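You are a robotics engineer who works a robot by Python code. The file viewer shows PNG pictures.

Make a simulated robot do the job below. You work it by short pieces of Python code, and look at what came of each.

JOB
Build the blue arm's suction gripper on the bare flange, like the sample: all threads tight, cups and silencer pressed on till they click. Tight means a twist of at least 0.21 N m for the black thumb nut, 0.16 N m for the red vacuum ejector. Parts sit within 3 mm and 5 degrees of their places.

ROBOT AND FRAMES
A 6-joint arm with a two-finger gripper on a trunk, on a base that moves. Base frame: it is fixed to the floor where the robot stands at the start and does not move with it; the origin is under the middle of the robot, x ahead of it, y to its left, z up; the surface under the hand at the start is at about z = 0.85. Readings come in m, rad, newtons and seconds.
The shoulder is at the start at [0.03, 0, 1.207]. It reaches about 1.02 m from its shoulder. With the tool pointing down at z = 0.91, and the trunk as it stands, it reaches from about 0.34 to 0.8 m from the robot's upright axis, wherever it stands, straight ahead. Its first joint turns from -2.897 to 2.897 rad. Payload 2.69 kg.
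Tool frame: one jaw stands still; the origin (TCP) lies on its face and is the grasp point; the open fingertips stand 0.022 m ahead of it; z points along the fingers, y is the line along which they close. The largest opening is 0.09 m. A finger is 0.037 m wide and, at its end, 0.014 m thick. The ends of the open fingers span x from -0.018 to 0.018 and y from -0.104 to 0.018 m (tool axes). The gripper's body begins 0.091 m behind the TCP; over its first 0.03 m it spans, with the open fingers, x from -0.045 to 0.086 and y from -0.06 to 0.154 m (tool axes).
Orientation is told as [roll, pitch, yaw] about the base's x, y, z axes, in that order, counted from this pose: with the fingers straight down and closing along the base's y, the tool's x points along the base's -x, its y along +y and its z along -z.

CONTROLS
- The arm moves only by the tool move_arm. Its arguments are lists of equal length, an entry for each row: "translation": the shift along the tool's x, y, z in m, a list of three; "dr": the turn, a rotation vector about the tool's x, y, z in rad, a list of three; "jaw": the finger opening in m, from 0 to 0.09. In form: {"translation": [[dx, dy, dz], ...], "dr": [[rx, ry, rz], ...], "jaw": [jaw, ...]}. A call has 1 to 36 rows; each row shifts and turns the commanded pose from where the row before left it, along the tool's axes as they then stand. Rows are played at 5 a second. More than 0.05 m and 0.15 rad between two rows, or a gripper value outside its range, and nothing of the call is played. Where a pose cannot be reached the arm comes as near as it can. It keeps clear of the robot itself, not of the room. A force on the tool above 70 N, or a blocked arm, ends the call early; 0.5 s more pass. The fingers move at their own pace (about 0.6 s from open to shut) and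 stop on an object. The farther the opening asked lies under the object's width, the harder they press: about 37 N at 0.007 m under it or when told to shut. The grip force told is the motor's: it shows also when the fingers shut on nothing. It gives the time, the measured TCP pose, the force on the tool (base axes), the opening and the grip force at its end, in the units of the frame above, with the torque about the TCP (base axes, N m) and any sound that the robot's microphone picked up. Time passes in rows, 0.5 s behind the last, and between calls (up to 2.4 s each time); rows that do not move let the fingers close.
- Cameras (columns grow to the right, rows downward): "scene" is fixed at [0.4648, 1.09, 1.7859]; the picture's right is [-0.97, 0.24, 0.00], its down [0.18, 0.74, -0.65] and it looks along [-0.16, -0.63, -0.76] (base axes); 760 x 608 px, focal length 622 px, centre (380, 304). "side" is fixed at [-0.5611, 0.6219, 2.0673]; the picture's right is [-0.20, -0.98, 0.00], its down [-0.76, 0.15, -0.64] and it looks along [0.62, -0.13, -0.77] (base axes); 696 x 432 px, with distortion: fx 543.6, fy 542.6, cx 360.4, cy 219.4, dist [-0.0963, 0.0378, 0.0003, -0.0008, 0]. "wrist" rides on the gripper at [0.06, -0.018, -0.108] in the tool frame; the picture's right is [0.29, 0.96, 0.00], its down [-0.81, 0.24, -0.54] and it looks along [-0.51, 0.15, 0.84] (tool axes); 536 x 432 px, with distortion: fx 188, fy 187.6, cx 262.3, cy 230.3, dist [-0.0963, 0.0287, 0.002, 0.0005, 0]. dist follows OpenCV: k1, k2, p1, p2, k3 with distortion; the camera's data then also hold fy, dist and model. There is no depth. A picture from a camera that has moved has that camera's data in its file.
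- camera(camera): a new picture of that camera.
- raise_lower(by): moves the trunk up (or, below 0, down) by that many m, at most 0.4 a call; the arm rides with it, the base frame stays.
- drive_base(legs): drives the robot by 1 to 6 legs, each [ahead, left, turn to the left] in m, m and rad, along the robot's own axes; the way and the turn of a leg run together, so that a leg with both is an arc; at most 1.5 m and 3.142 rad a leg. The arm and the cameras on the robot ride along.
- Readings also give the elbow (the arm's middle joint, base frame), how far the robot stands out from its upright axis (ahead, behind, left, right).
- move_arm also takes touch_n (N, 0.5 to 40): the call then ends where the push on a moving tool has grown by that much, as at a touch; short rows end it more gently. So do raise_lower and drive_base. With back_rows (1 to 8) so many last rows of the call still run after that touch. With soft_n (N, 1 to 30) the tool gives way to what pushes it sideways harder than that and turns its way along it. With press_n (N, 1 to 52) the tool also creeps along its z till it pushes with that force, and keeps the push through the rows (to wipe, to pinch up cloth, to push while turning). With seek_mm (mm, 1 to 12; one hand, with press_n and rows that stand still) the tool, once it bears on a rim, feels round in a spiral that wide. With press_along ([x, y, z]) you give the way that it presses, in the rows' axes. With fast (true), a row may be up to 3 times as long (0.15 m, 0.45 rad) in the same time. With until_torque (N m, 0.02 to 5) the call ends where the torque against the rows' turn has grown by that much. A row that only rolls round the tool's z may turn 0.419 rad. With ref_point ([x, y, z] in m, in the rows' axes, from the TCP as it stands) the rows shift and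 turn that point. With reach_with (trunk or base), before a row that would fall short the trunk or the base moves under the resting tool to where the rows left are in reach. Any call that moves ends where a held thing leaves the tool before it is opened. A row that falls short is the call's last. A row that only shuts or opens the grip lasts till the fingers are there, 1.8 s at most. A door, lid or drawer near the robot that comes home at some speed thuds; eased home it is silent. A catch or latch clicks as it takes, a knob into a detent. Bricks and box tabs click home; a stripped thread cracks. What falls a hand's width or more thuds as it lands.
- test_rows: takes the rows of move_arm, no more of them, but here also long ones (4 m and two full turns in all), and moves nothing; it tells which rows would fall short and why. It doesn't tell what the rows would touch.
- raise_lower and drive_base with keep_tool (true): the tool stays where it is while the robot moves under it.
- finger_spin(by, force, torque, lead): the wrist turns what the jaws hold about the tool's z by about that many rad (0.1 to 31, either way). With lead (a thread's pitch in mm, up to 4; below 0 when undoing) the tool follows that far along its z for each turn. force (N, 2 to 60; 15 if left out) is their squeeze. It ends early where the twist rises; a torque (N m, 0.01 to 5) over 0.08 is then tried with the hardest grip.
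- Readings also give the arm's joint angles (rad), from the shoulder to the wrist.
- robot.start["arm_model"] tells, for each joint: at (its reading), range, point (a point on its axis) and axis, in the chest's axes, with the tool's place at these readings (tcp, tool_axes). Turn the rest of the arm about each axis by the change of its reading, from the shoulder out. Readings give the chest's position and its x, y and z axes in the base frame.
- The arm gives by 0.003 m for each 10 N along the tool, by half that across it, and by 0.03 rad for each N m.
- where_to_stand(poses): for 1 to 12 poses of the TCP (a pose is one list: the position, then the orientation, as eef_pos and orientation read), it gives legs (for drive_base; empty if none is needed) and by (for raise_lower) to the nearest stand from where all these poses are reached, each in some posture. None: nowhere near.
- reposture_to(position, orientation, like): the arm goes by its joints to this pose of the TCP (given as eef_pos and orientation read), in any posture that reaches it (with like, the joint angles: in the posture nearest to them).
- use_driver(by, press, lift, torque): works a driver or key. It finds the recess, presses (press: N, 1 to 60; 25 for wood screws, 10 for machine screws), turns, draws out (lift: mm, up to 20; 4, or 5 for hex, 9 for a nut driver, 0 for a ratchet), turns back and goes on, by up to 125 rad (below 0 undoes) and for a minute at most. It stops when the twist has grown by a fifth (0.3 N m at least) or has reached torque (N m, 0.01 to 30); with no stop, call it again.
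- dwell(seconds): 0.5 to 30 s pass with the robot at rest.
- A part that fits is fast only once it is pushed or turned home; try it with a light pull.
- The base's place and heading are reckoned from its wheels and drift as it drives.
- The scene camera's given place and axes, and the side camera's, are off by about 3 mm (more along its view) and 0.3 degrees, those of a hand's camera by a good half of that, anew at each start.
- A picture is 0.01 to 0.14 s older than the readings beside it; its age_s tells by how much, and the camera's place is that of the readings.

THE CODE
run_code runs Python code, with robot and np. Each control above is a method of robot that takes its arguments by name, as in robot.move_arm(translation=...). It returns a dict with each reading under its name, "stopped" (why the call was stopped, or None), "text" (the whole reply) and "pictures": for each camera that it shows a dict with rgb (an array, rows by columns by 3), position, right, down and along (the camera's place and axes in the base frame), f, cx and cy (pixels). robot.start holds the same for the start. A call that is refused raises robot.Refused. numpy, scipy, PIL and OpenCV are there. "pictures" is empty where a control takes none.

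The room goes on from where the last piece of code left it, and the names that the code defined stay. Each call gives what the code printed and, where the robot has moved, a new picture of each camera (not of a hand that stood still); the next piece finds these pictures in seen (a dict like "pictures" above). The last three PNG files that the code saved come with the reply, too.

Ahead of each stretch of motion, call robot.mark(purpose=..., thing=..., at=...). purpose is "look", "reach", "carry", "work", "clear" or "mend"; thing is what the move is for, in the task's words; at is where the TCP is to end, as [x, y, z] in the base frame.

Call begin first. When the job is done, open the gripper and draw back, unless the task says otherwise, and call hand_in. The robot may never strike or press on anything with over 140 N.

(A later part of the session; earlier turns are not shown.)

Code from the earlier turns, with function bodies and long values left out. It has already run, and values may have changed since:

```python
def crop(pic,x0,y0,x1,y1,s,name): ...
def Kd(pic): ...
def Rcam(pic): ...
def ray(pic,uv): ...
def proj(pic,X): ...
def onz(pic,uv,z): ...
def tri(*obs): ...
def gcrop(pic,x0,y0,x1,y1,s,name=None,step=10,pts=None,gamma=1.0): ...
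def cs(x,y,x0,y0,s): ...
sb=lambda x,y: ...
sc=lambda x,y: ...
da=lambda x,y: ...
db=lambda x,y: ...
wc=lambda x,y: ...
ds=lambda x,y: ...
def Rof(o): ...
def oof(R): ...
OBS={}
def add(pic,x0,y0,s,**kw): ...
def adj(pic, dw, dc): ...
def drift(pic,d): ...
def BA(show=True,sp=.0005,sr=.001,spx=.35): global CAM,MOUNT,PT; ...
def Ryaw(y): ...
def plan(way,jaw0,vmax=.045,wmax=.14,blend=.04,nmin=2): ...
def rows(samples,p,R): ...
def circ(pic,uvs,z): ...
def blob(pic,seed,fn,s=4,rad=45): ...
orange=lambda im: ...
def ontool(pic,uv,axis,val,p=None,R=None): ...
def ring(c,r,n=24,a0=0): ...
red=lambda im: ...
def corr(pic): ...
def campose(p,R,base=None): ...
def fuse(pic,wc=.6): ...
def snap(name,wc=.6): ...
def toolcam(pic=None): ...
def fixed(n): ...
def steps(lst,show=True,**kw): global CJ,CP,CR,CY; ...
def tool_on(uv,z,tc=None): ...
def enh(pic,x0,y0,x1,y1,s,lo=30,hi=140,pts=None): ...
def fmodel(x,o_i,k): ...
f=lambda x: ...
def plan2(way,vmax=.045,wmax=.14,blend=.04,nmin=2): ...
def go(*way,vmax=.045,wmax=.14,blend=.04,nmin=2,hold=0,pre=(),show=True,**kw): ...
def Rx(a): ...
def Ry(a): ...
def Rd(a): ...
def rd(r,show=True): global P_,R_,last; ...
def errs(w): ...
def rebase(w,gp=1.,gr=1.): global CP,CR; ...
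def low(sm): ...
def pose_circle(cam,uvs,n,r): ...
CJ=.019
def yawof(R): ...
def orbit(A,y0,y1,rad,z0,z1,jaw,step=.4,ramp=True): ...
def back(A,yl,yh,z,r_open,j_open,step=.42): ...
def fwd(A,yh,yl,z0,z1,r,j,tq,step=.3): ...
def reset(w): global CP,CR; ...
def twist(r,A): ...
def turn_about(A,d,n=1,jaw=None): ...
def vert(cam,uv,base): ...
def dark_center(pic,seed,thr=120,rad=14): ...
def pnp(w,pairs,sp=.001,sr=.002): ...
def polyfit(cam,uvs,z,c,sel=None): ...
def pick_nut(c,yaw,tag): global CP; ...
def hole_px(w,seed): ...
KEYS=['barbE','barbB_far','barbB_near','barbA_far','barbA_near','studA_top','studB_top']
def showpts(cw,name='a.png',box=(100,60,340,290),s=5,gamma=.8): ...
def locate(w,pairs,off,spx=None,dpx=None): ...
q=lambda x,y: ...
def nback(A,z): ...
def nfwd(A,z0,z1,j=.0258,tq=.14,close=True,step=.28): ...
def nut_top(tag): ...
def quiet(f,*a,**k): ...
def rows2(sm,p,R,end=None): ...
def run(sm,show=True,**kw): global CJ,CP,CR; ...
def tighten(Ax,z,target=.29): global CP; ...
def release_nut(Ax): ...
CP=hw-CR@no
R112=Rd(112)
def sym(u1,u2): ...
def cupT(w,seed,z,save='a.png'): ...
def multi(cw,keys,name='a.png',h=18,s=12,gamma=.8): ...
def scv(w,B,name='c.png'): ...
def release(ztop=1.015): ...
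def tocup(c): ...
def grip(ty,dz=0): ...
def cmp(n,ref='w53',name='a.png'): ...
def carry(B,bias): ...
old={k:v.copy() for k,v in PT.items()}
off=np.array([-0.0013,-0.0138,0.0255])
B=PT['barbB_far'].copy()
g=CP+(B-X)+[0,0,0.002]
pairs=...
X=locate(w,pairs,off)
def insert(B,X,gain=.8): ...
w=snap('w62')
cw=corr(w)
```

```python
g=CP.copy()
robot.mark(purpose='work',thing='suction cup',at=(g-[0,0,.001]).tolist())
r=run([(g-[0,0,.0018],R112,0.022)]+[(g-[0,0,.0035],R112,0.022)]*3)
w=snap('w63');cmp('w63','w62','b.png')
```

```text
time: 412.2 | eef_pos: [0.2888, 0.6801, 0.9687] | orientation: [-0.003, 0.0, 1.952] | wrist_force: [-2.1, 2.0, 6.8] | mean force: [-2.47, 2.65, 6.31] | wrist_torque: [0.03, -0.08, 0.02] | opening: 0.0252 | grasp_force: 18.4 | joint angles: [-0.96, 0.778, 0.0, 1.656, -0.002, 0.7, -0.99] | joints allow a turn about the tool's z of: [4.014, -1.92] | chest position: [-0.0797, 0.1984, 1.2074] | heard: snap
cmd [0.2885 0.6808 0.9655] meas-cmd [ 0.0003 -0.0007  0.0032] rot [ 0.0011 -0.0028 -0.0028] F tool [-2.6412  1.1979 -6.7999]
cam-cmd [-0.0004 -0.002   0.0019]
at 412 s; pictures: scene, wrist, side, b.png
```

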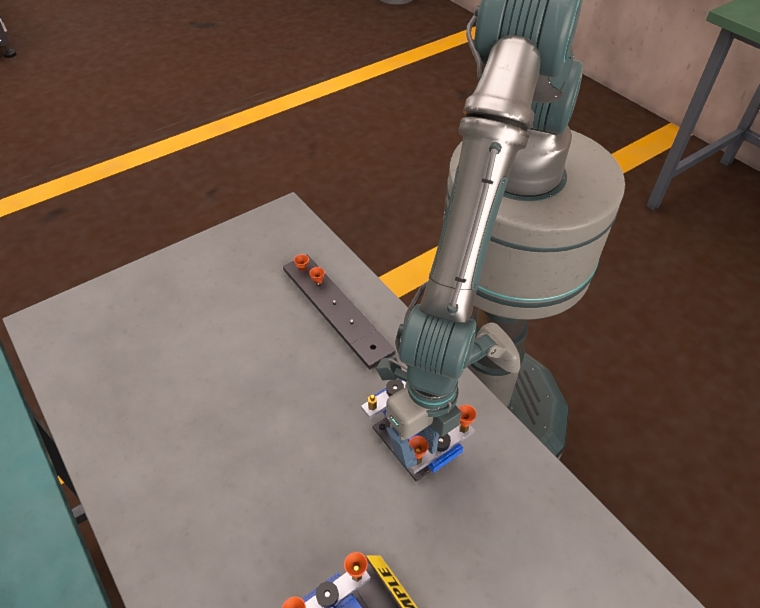

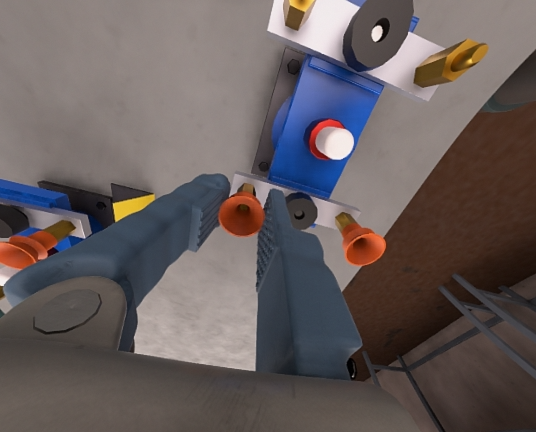

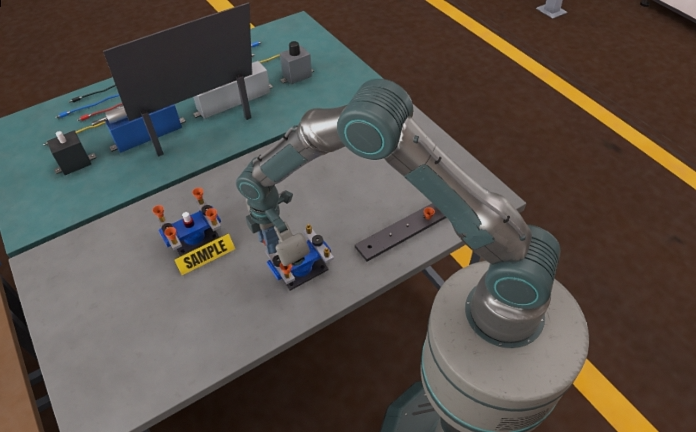

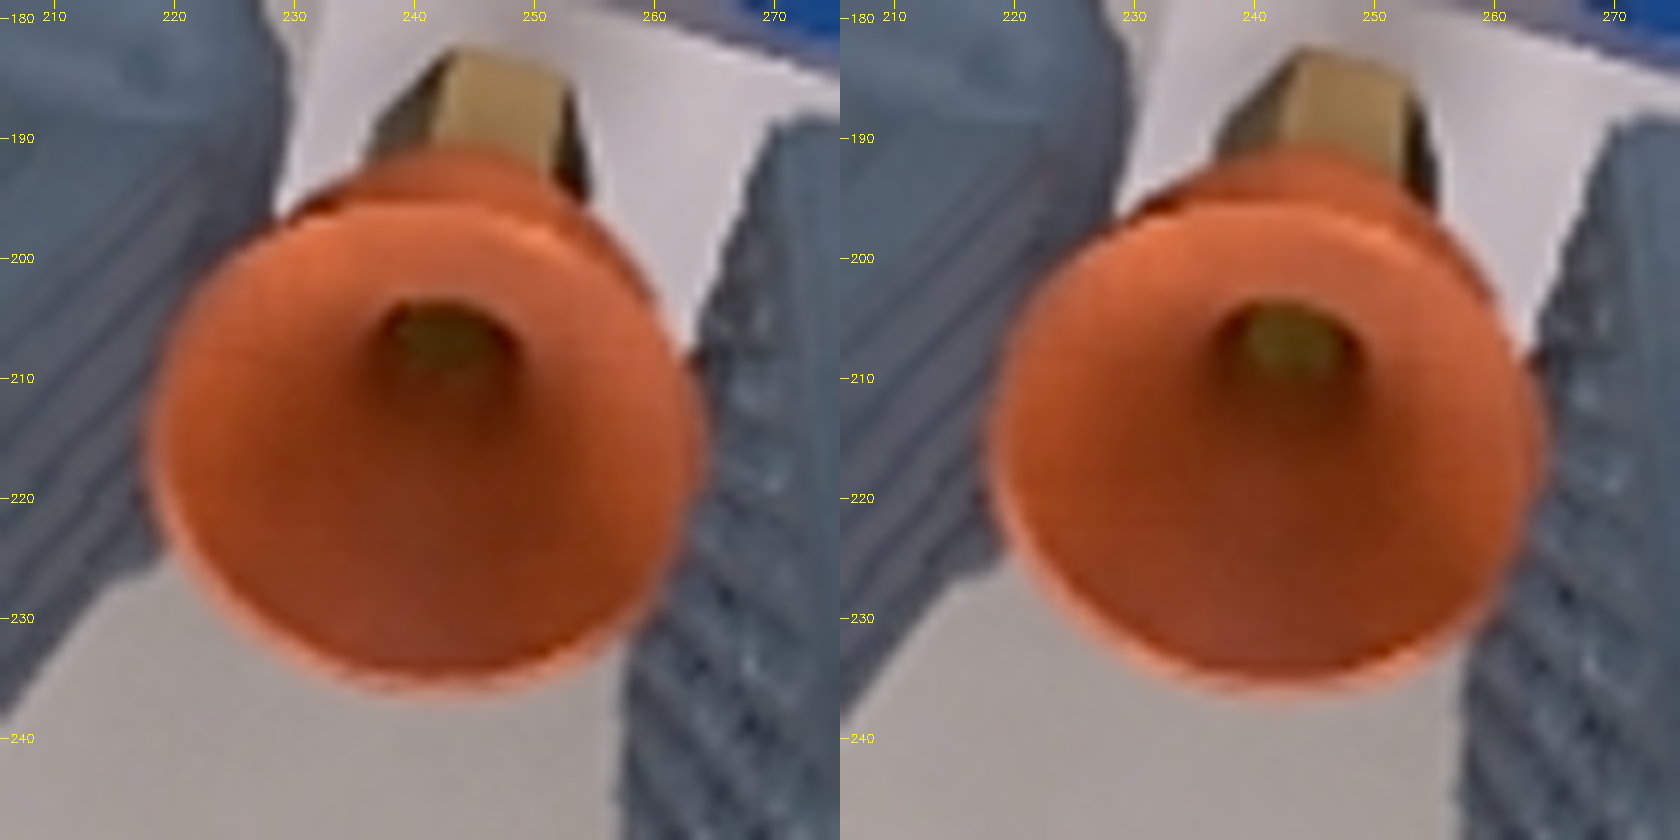

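```python
robot.mark(purpose='work',thing='suction cup',at=[g[0],g[1],0.9696])
r=run([(np.r_[g[:2],0.9696],R112,0.022)]*3)
fz=r['mean force'][2] if 'mean force' in r else r['wrist_force'][2]
print(fz,list(r.keys()))
if fz<-1.3 and 'heard' not in r['text']:
    release()
    c2=np.array([0.3765,0.2346,0.8885])
    tocup(c2)
    w=snap('w64');cw=corr(w);print(errs(w)*1000)
    ct=cupT(w,proj(cw,c2)+[0,8],0.8885)
    c1=cupT(w,proj(cw,PT['cup1'])+[0,15],0.8885,'c.png')[0]
    S=fixed('scene');u=proj(S,B).astype(int);gcrop(S,u[0]-30,u[1]-35,u[0]+30,u[1]+20,12,'b.png',10,pts=proj(S,np.r_[ring(B-[0,0,.009],.008,12),ring(B+[0,0,.017],.015),[B]]),gamma=.8);
```

```text
time: 412.9 | eef_pos: [0.2888, 0.6802, 0.9687] | orientation: [-0.003, 0.001, 1.952] | wrist_force: [-1.5, 3.2, -3.6] | mean force: [-2.35, 3.13, -2.93] | wrist_torque: [0.08, -0.09, 0.03] | opening: 0.0252 | grasp_force: 17.8 | joint angles: [-0.96, 0.775, 0.0, 1.66, -0.002, 0.7, -0.99] | joints allow a turn about the tool's z of: [4.014, -1.92] | chest position: [-0.0778, 0.2009, 1.2062]
cmd [0.2885 0.6808 0.9696] meas-cmd [ 0.0003 -0.0006 -0.0009] rot [ 0.0002 -0.0032 -0.0028] F tool [-3.5289  0.1919  3.6001]
-2.93 ['stopped', 'text', 'time', 'eef_pos', 'orientation', 'wrist_force', 'mean force', 'wrist_torque', 'opening', 'grasp_force', 'joint angles', 'elbow', "joints allow a turn about the tool's z of", 'trunk travel left (down, up)', 'robot x, y, heading', 'stands out', 'chest position', 'chest axes', 'pictures']
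time: 415.3 | eef_pos: [0.2837, 0.6775, 1.0143] | orientation: [-0.001, 0.001, 1.952] | wrist_force: [0.3, -0.5, -0.2] | wrist_torque: [0.03, 0.04, -0.02] | opening: 0.0401 | grasp_force: 0.1 | joint angles: [-0.965, 0.695, 0.0, 1.663, -0.003, 0.778, -0.984] | joints allow a turn about the tool's z of: [4.014, -1.92] | chest position: [-0.0774, 0.1996, 1.2059]
cmd [0.2848 0.6793 1.015 ] meas-cmd [-0.0011 -0.0018 -0.0007] rot [-0.0006 -0.0013 -0.0028] F tool [ 0.576  -0.0908  0.2   ]
[[0.2876 0.6623 1.015 ]
 [0.2932 0.6282 1.015 ]
 [0.3002 0.5856 1.015 ]
 [0.3073 0.543  1.015 ]
 [0.3143 0.5004 1.015 ]
 [0.3213 0.4578 1.015 ]
 [0.3284 0.4152 1.015 ]
 [0.3354 0.3726 1.015 ]
 [0.3424 0.33   1.015 ]
 [0.3495 0.2875 1.0139]
 [0.356  0.2479 0.9995]
 [0.3592 0.2284 0.9625]
 [0.3593 0.2277 0.9255]
 [0.3593 0.2277 0.9008]
 [0.3593 0.2277 0.8885]]
time: 419.4 | eef_pos: [0.3592, 0.2287, 0.8894] | orientation: [-0.001, 0.001, 1.952] | wrist_force: [-0.1, -0.3, -0.4] | wrist_torque: [-0.02, 0.03, 0.02] | opening: 0.0401 | grasp_force: 0.1 | joint angles: [-0.075, 0.71, 0.0, 2.234, 0.003, 0.192, -1.88] | joints allow a turn about the tool's z of: [4.887, -1.047] | chest position: [-0.0771, 0.1958, 1.2053]
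cmd [0.3594 0.2277 0.8885] meas-cmd [-0.0002  0.001   0.0009] rot [-0.0006 -0.0013 -0.0028] F tool [0.2407 0.2051 0.4   ]
cam-cmd [-0.0008 -0.0015  0.0003]
[[-0.1857  1.002   0.9041 -0.5597 -1.3241 -2.7939]
 [-0.5163 -1.3356  0.2143  0.6125 -3.1296 -2.485 ]]
cup [0.376  0.2344 0.8885] 0.015039241108445105 0.00012902355579162851 n 93 131 tool [ 0.     -0.0182  0.0002]
cup [0.4004 0.1912 0.8885] 0.015182172940753955 5.341778874855174e-05 n 154 154 tool [ 0.0492 -0.0247  0.0003]
at 419 s; pictures: scene, wrist, side, a.png, c.png, b.png
```

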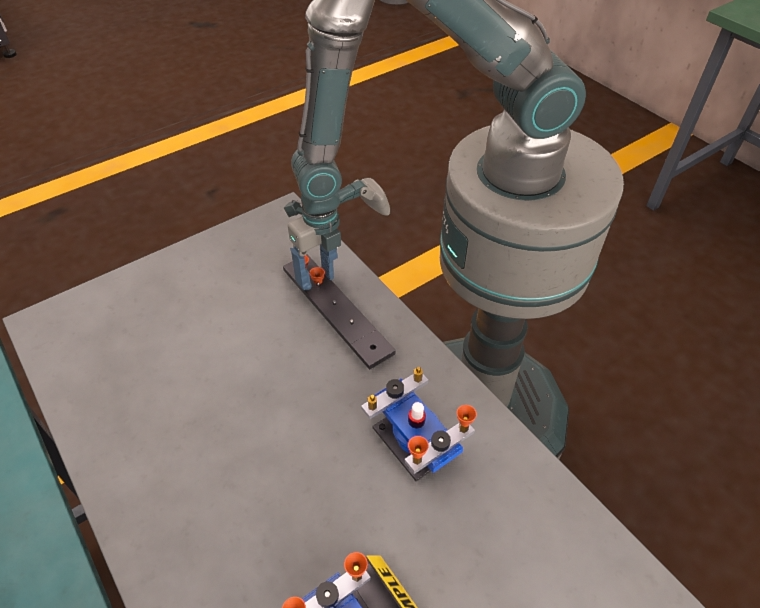

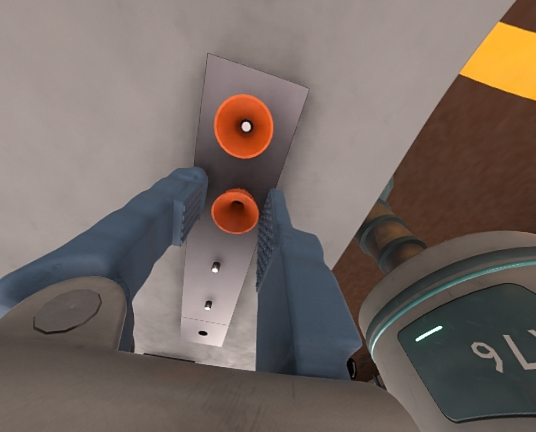

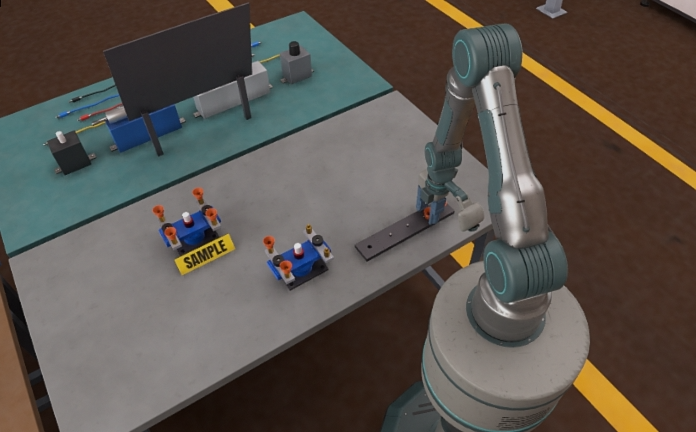

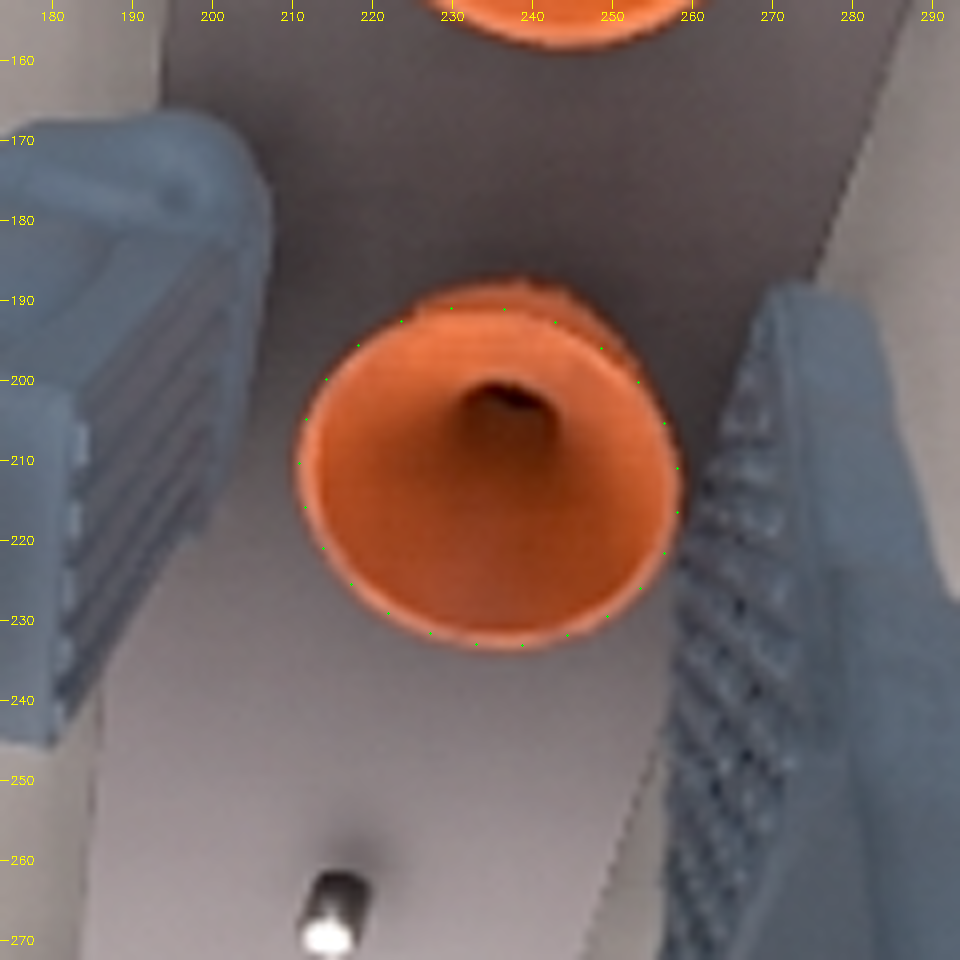

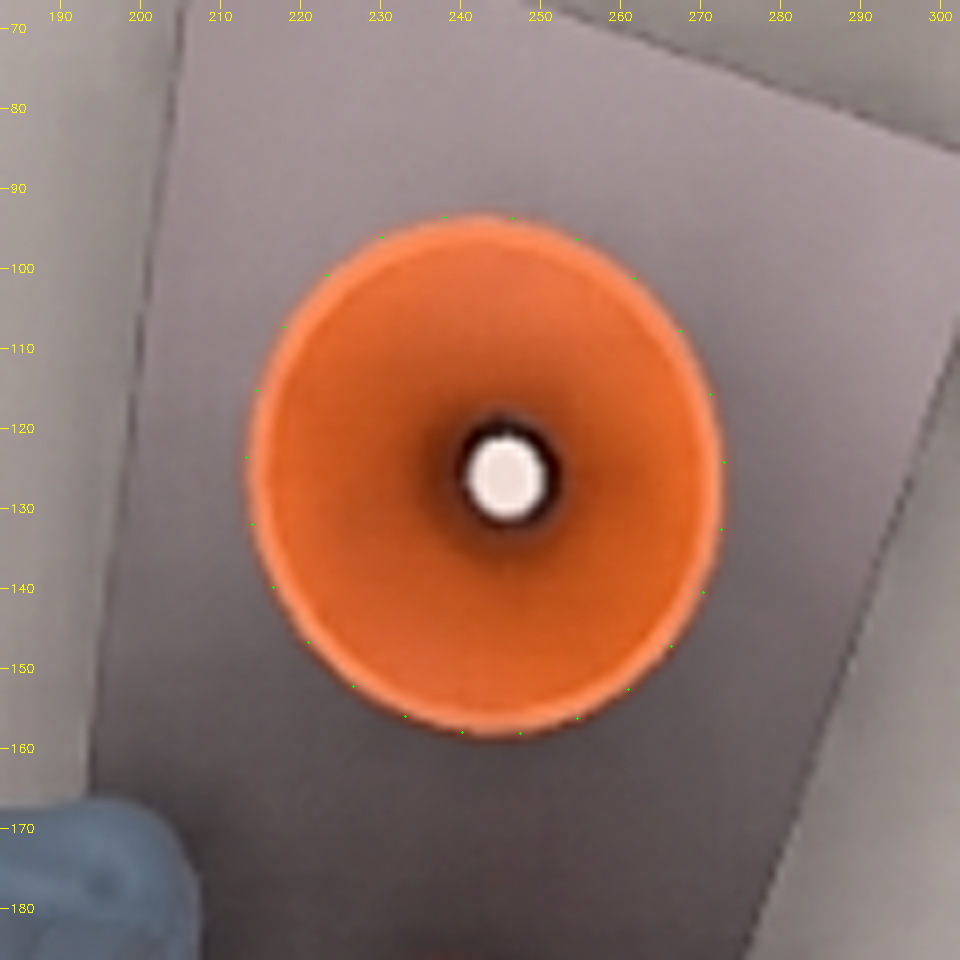

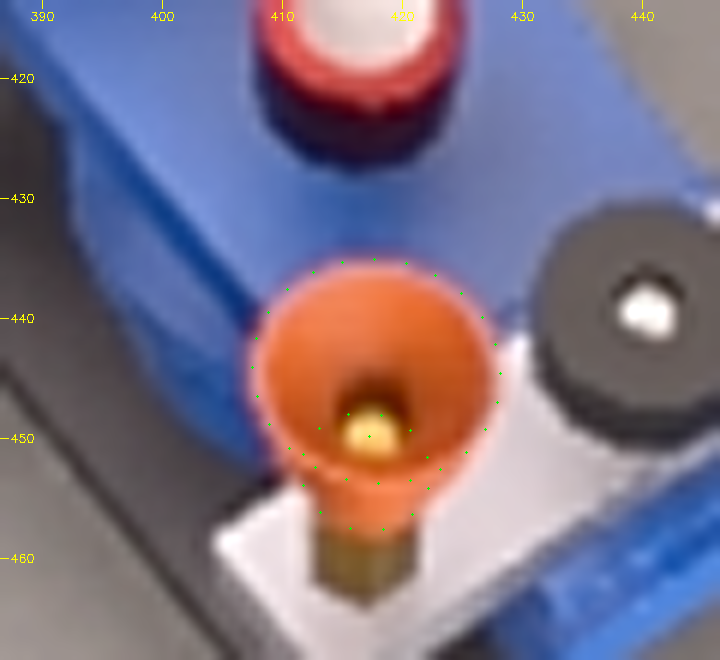

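```python
r=grip(ct[2][1],0)
w=snap('w65');cw=corr(w);print(errs(w)*1000)
cupT(w,proj(cw,c2)+[0,8],0.8885,None)
cmp('w65')
```

```text
time: 420.7 | eef_pos: [0.3614, 0.2289, 0.8878] | orientation: [0.002, 0.001, 1.951] | wrist_force: [-0.1, 0.9, -0.5] | mean force: [0.01, -0.01, 0.13] | wrist_torque: [-0.01, 0.0, -0.01] | opening: 0.0259 | grasp_force: 18.2 | joint angles: [-0.077, 0.714, 0.0, 2.224, 0.002, 0.202, -1.874] | joints allow a turn about the tool's z of: [4.887, -1.047] | chest position: [-0.0771, 0.1957, 1.2053]
cmd [0.3624 0.2289 0.8885] meas-cmd [-0.001  -0.     -0.0007] rot [-0.0017  0.0015 -0.0038] F tool [-0.8719 -0.2445  0.5   ]
cam-cmd [ 0.0011 -0.0006 -0.0002]
[[-1.0454 -0.0343 -0.6959 -1.679   1.4599 -3.7954]
 [ 0.9866 -0.5053 -0.1086  0.3384  1.7858 -2.3727]]
cup [0.375  0.2336 0.8885] 0.014953822092546755 0.00018650245203770367 n 66 127 tool [ 0.0002 -0.0134 -0.0002]
at 421 s; pictures: scene, wrist, side, a.png
```

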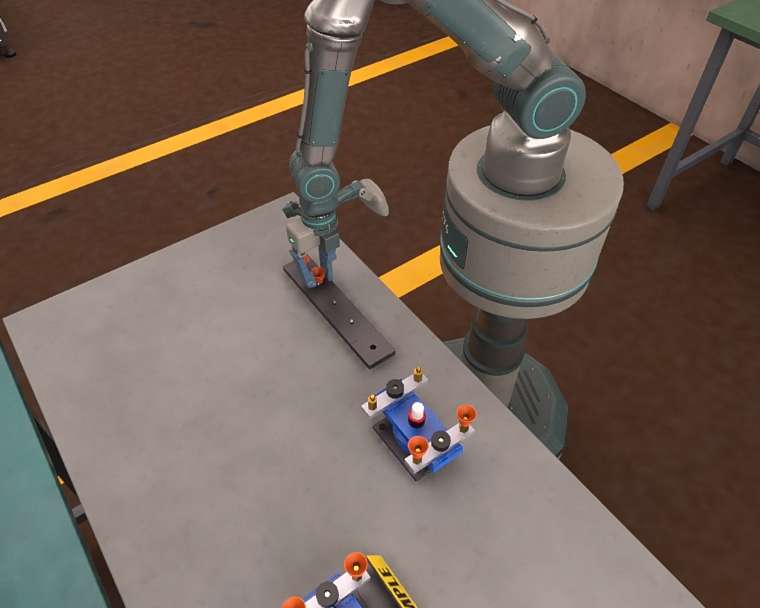

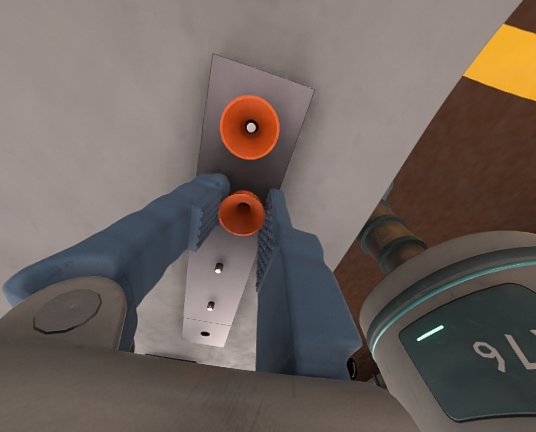

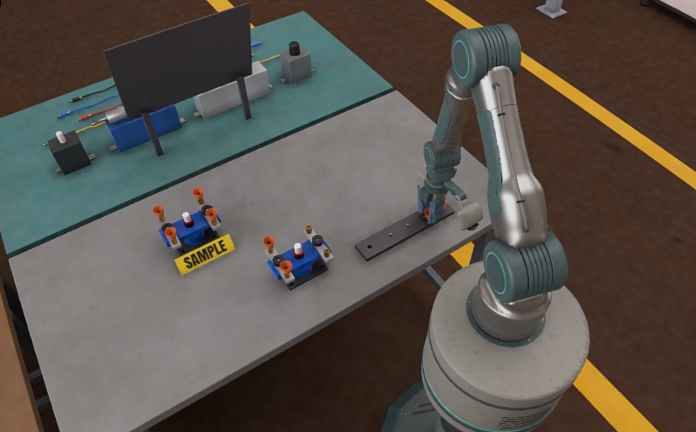

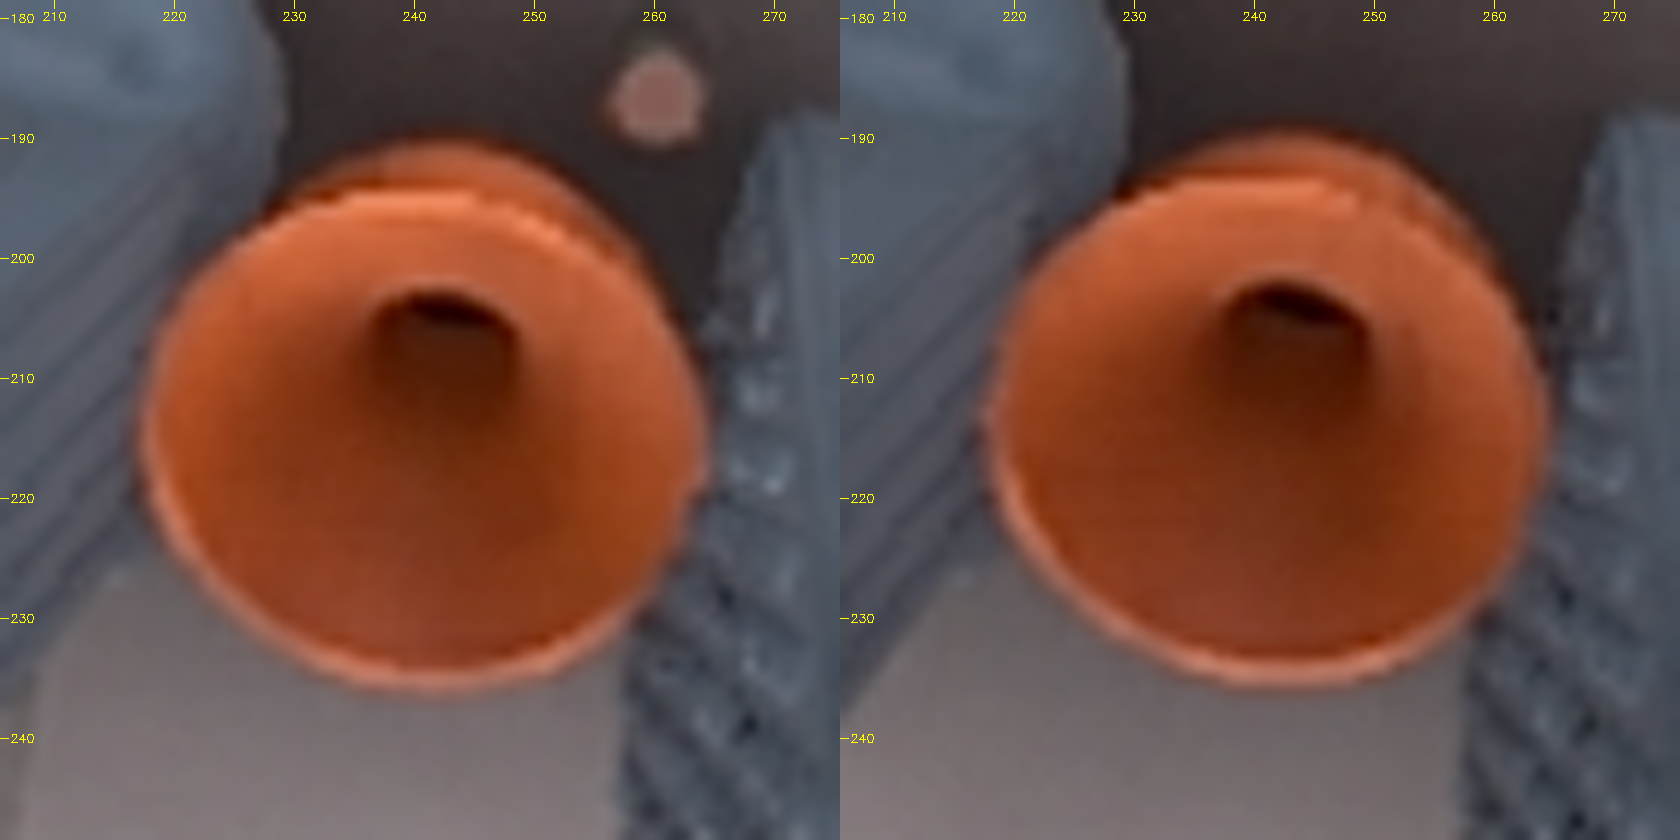

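```python
off=np.array([-0.0005,-0.0133,0.0252])
B=PT['barbA_near'].copy();B[2]=0.9523
r=carry(B,np.array([0.0004,0.0008,-0.0008]))
w=snap('w66');cw=corr(w);print(errs(w)*1000)
multi(cw,['barbA_far','studA_top','barbA_near','rack_hole'])
cmp('w66','w54','b.png')
scv(w,B)
```

```text
time: 424.6 | eef_pos: [0.2462, 0.5406, 1.0052] | orientation: [0.002, 0.001, 1.951] | wrist_force: [-0.3, -0.8, -0.4] | wrist_torque: [-0.01, -0.01, -0.01] | opening: 0.0259 | grasp_force: 17.7 | joint angles: [-0.859, 0.492, 0.0, 2.115, 0.002, 0.534, -1.093] | joints allow a turn about the tool's z of: [4.014, -1.92] | chest position: [-0.0783, 0.1988, 1.2063]
cmd [0.2467 0.5407 1.0027] meas-cmd [-0.0005 -0.0001  0.0025] rot [-0.0017  0.0015 -0.0038] F tool [0.6294 0.5778 0.4   ]
cam-cmd [-0.0001 -0.0004  0.0004]
[[-0.529  -0.0854  2.4998 -1.679   1.4599 -3.7954]
 [-0.0773 -0.3429  0.4047 -1.1733  1.576  -4.3562]]
barbA_far [141.46 158.95] x0y0 123 140 at [227. 233.]
studA_top [199.77 168.4 ] x0y0 181 150 at [663. 227.]
barbA_near [248.01 188.07] x0y0 230 170 at [1086.  223.]
rack_hole [290.04  36.53] x0y0 272 18 at [1518.  228.]
at 425 s; pictures: scene, wrist, side, a.png, b.png, c.png
```

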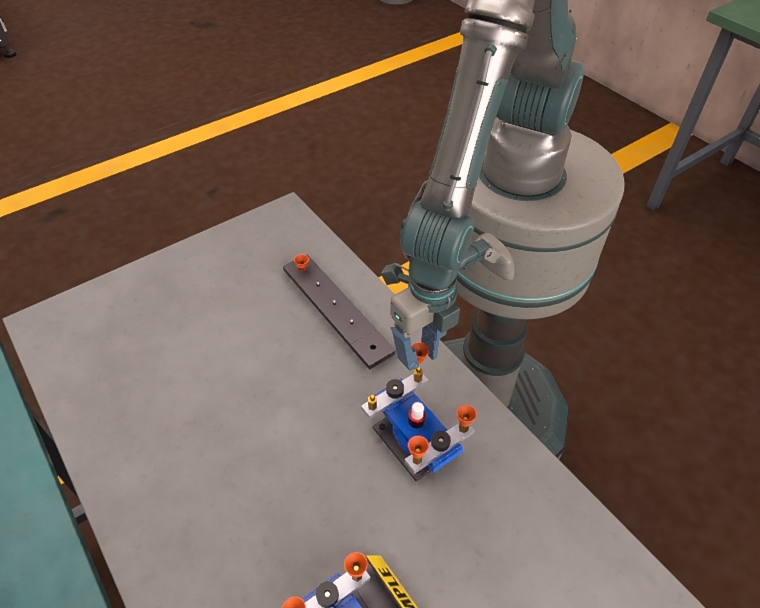

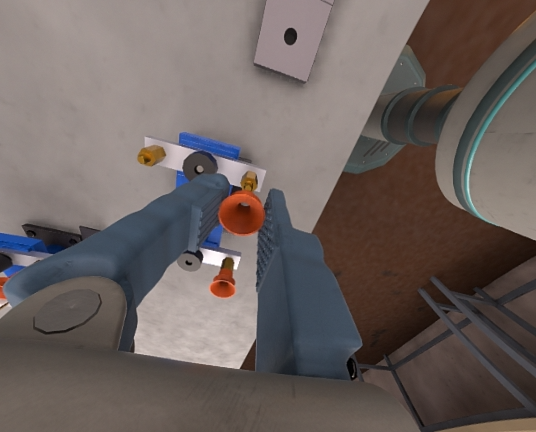

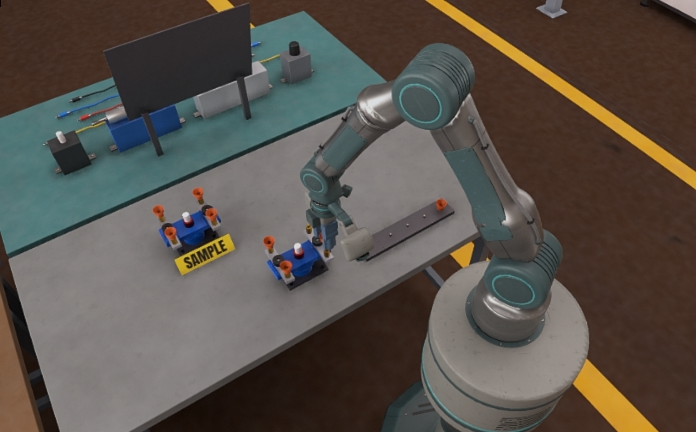

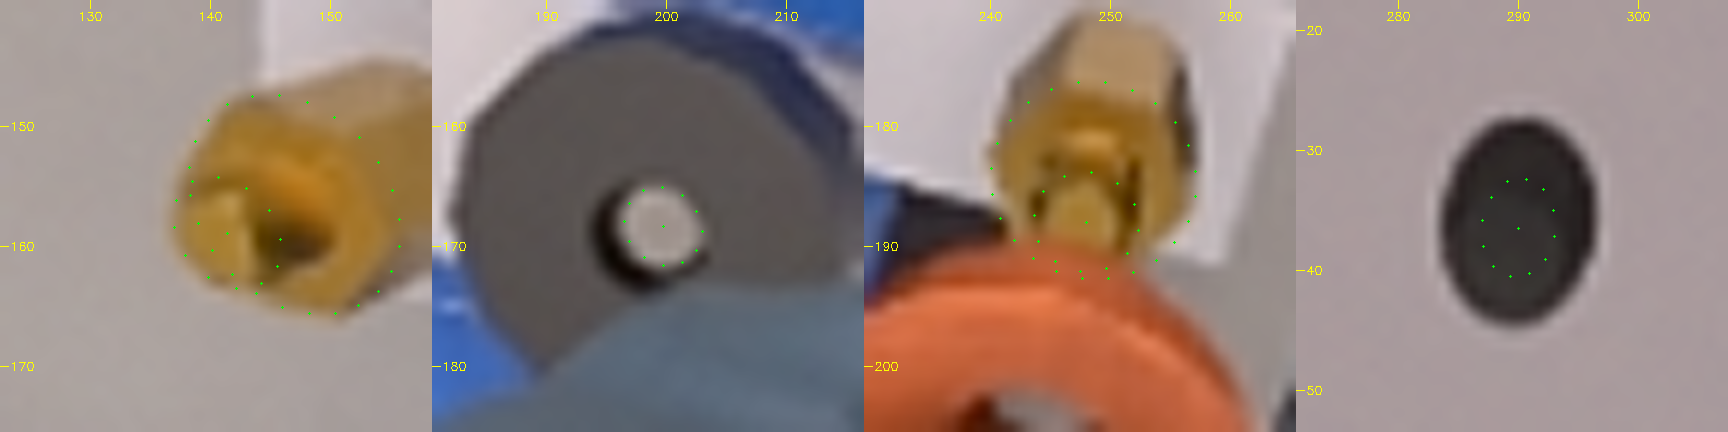

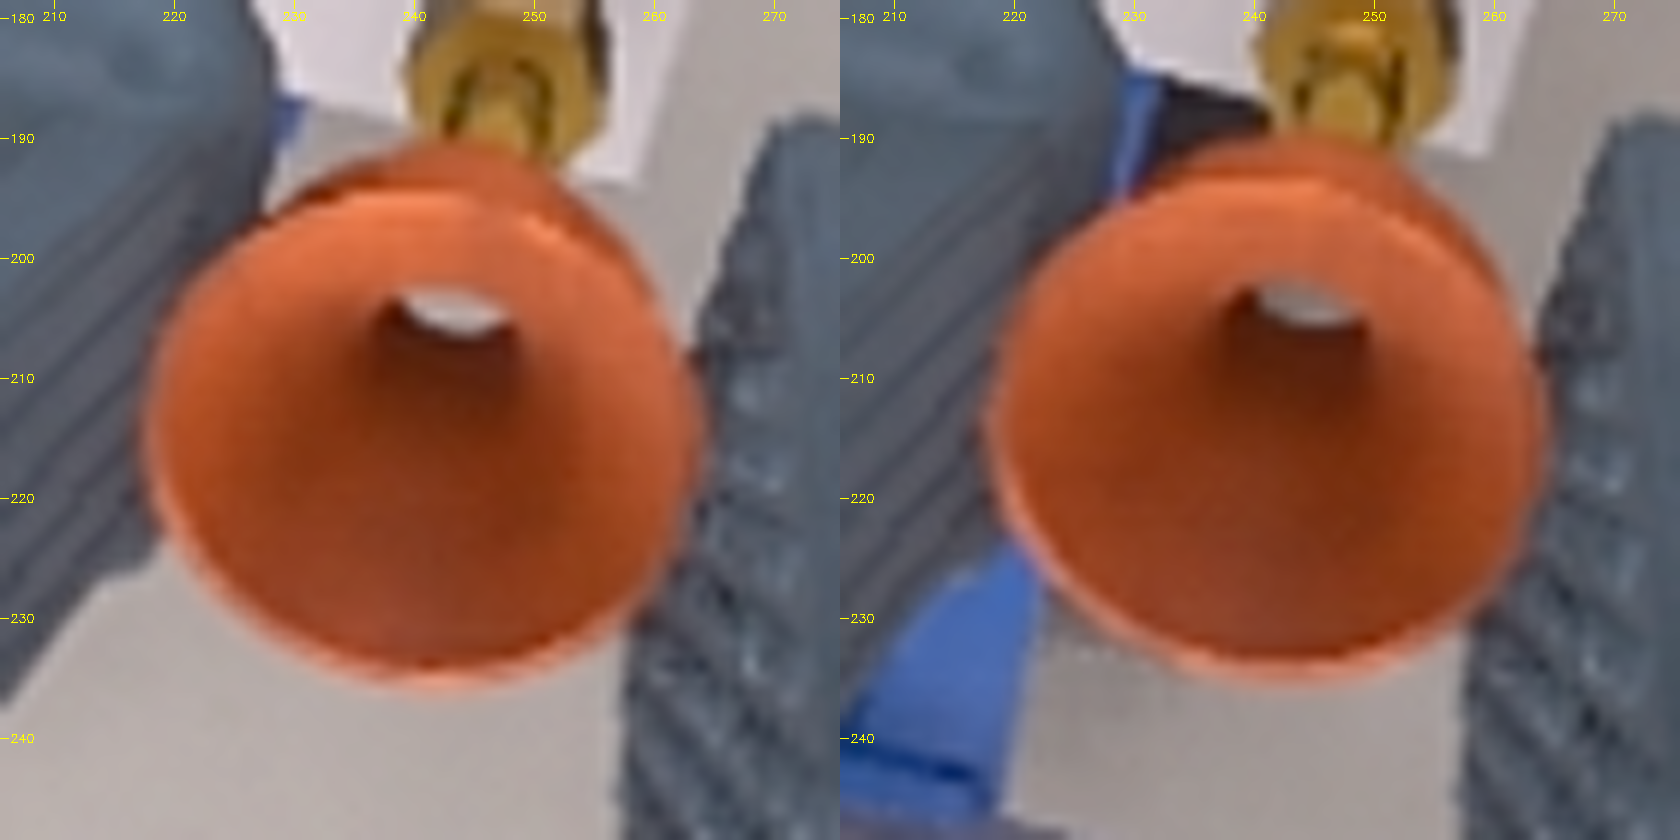

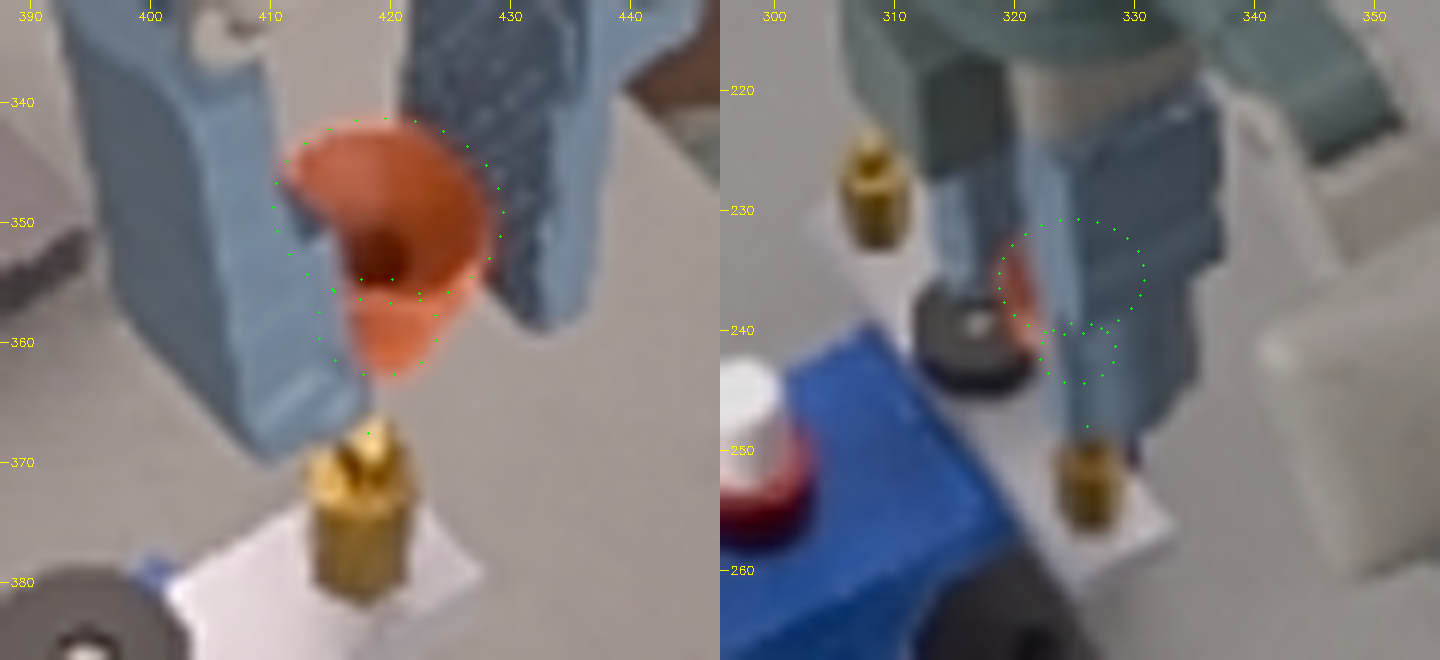

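```python
add('w66',123,140,12,barbA_far=(212,233));add('w66',181,150,12,studA_top=(659-432,226));add('w66',230,170,12,barbA_near=(1085-864,222));add('w66',272,18,12,rack_hole=(1519-1296,221))
old={k:v.copy() for k,v in PT.items()}
quiet(BA,sp=.0008,sr=.0015)
for k in KEYS:print(k,PT[k],(PT[k]-old[k])*1000)
off=np.array([-0.0003,-0.0133,0.0253])
pairs=[(PT[k],OBS[k]['w66']) for k in ['barbA_far','barbA_near','studA_top','rack_hole']]
X=locate(w,pairs,off);B=PT['barbA_near'].copy();print(X,B,(B-X)*1000, 'tool',R112.T@(B-X)*1000)
assert np.linalg.norm((B-X)[:2])<.003
g=CP+(B-X)+[0,0,0.0025]
robot.mark(purpose='carry',thing='suction cup',at=g.tolist())
r=go((g,R112,0.022),vmax=.015)
w=snap('w67');cw=corr(w);print(errs(w)*1000)
multi(cw,['barbA_far','studA_top','barbA_near','rack_hole'])
cmp('w67','w61','b.png')
scv(w,B)
```

```text
barbE [0.2806 0.6164 0.9409] [ 0.0145  0.0097 -0.0051]
barbB_far [0.3004 0.6865 0.9524] [ 0.0284  0.026  -0.0046]
barbB_near [0.2147 0.6529 0.9524] [0.0006 0.0067 0.0294]
barbA_far [0.3444 0.5793 0.9512] [0.0919 0.0429 0.1108]
barbA_near [0.2585 0.5453 0.9518] [ 0.0086 -0.0229 -0.0232]
studA_top [0.3023 0.5627 0.9353] [ 0.0328 -0.005   0.0048]
studB_top [0.2585 0.6701 0.9354] [0.0134 0.0165 0.0025]
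loc-cmd [-0.3638  0.0634 -0.3037] [-1.0244  0.8917 -1.4903] res [ 0.26 -0.06 -0.1   0.1  -0.13  0.   -0.03 -0.06]
[0.2586 0.546  0.9771] [0.2585 0.5453 0.9518] [ -0.0997  -0.7069 -25.2935] tool [ 0.6181  0.3572 25.2935]
time: 425.6 | eef_pos: [0.2454, 0.5396, 0.979] | orientation: [0.002, 0.001, 1.951] | wrist_force: [-0.5, 0.2, -0.1] | wrist_torque: [-0.01, -0.01, 0.02] | opening: 0.0259 | grasp_force: 18.6 | joint angles: [-0.859, 0.541, 0.0, 2.121, 0.002, 0.48, -1.093] | joints allow a turn about the tool's z of: [4.014, -1.92] | chest position: [-0.0782, 0.199, 1.2063]
cmd [0.2466 0.54   0.9799] meas-cmd [-0.0012 -0.0004 -0.0009] rot [-0.0017  0.0015 -0.0038] F tool [-0.3727  0.3887  0.1   ]
cam-cmd [-0.0003 -0.0001 -0.0004]
[[-1.1824 -0.3794 -0.9002 -1.679   1.4599 -3.7954]
 [-0.3086 -0.174  -0.4293 -2.009   1.749  -3.1537]]
barbA_far [122.9  166.42] x0y0 104 148 at [233. 227.]
studA_top [190.73 176.13] x0y0 172 158 at [663. 224.]
barbA_near [245.19 199.04] x0y0 227 181 at [1088.  222.]
rack_hole [292.91  26.56] x0y0 274 8 at [1529.  229.]
at 426 s; pictures: scene, wrist, side, a.png, b.png, c.png
```

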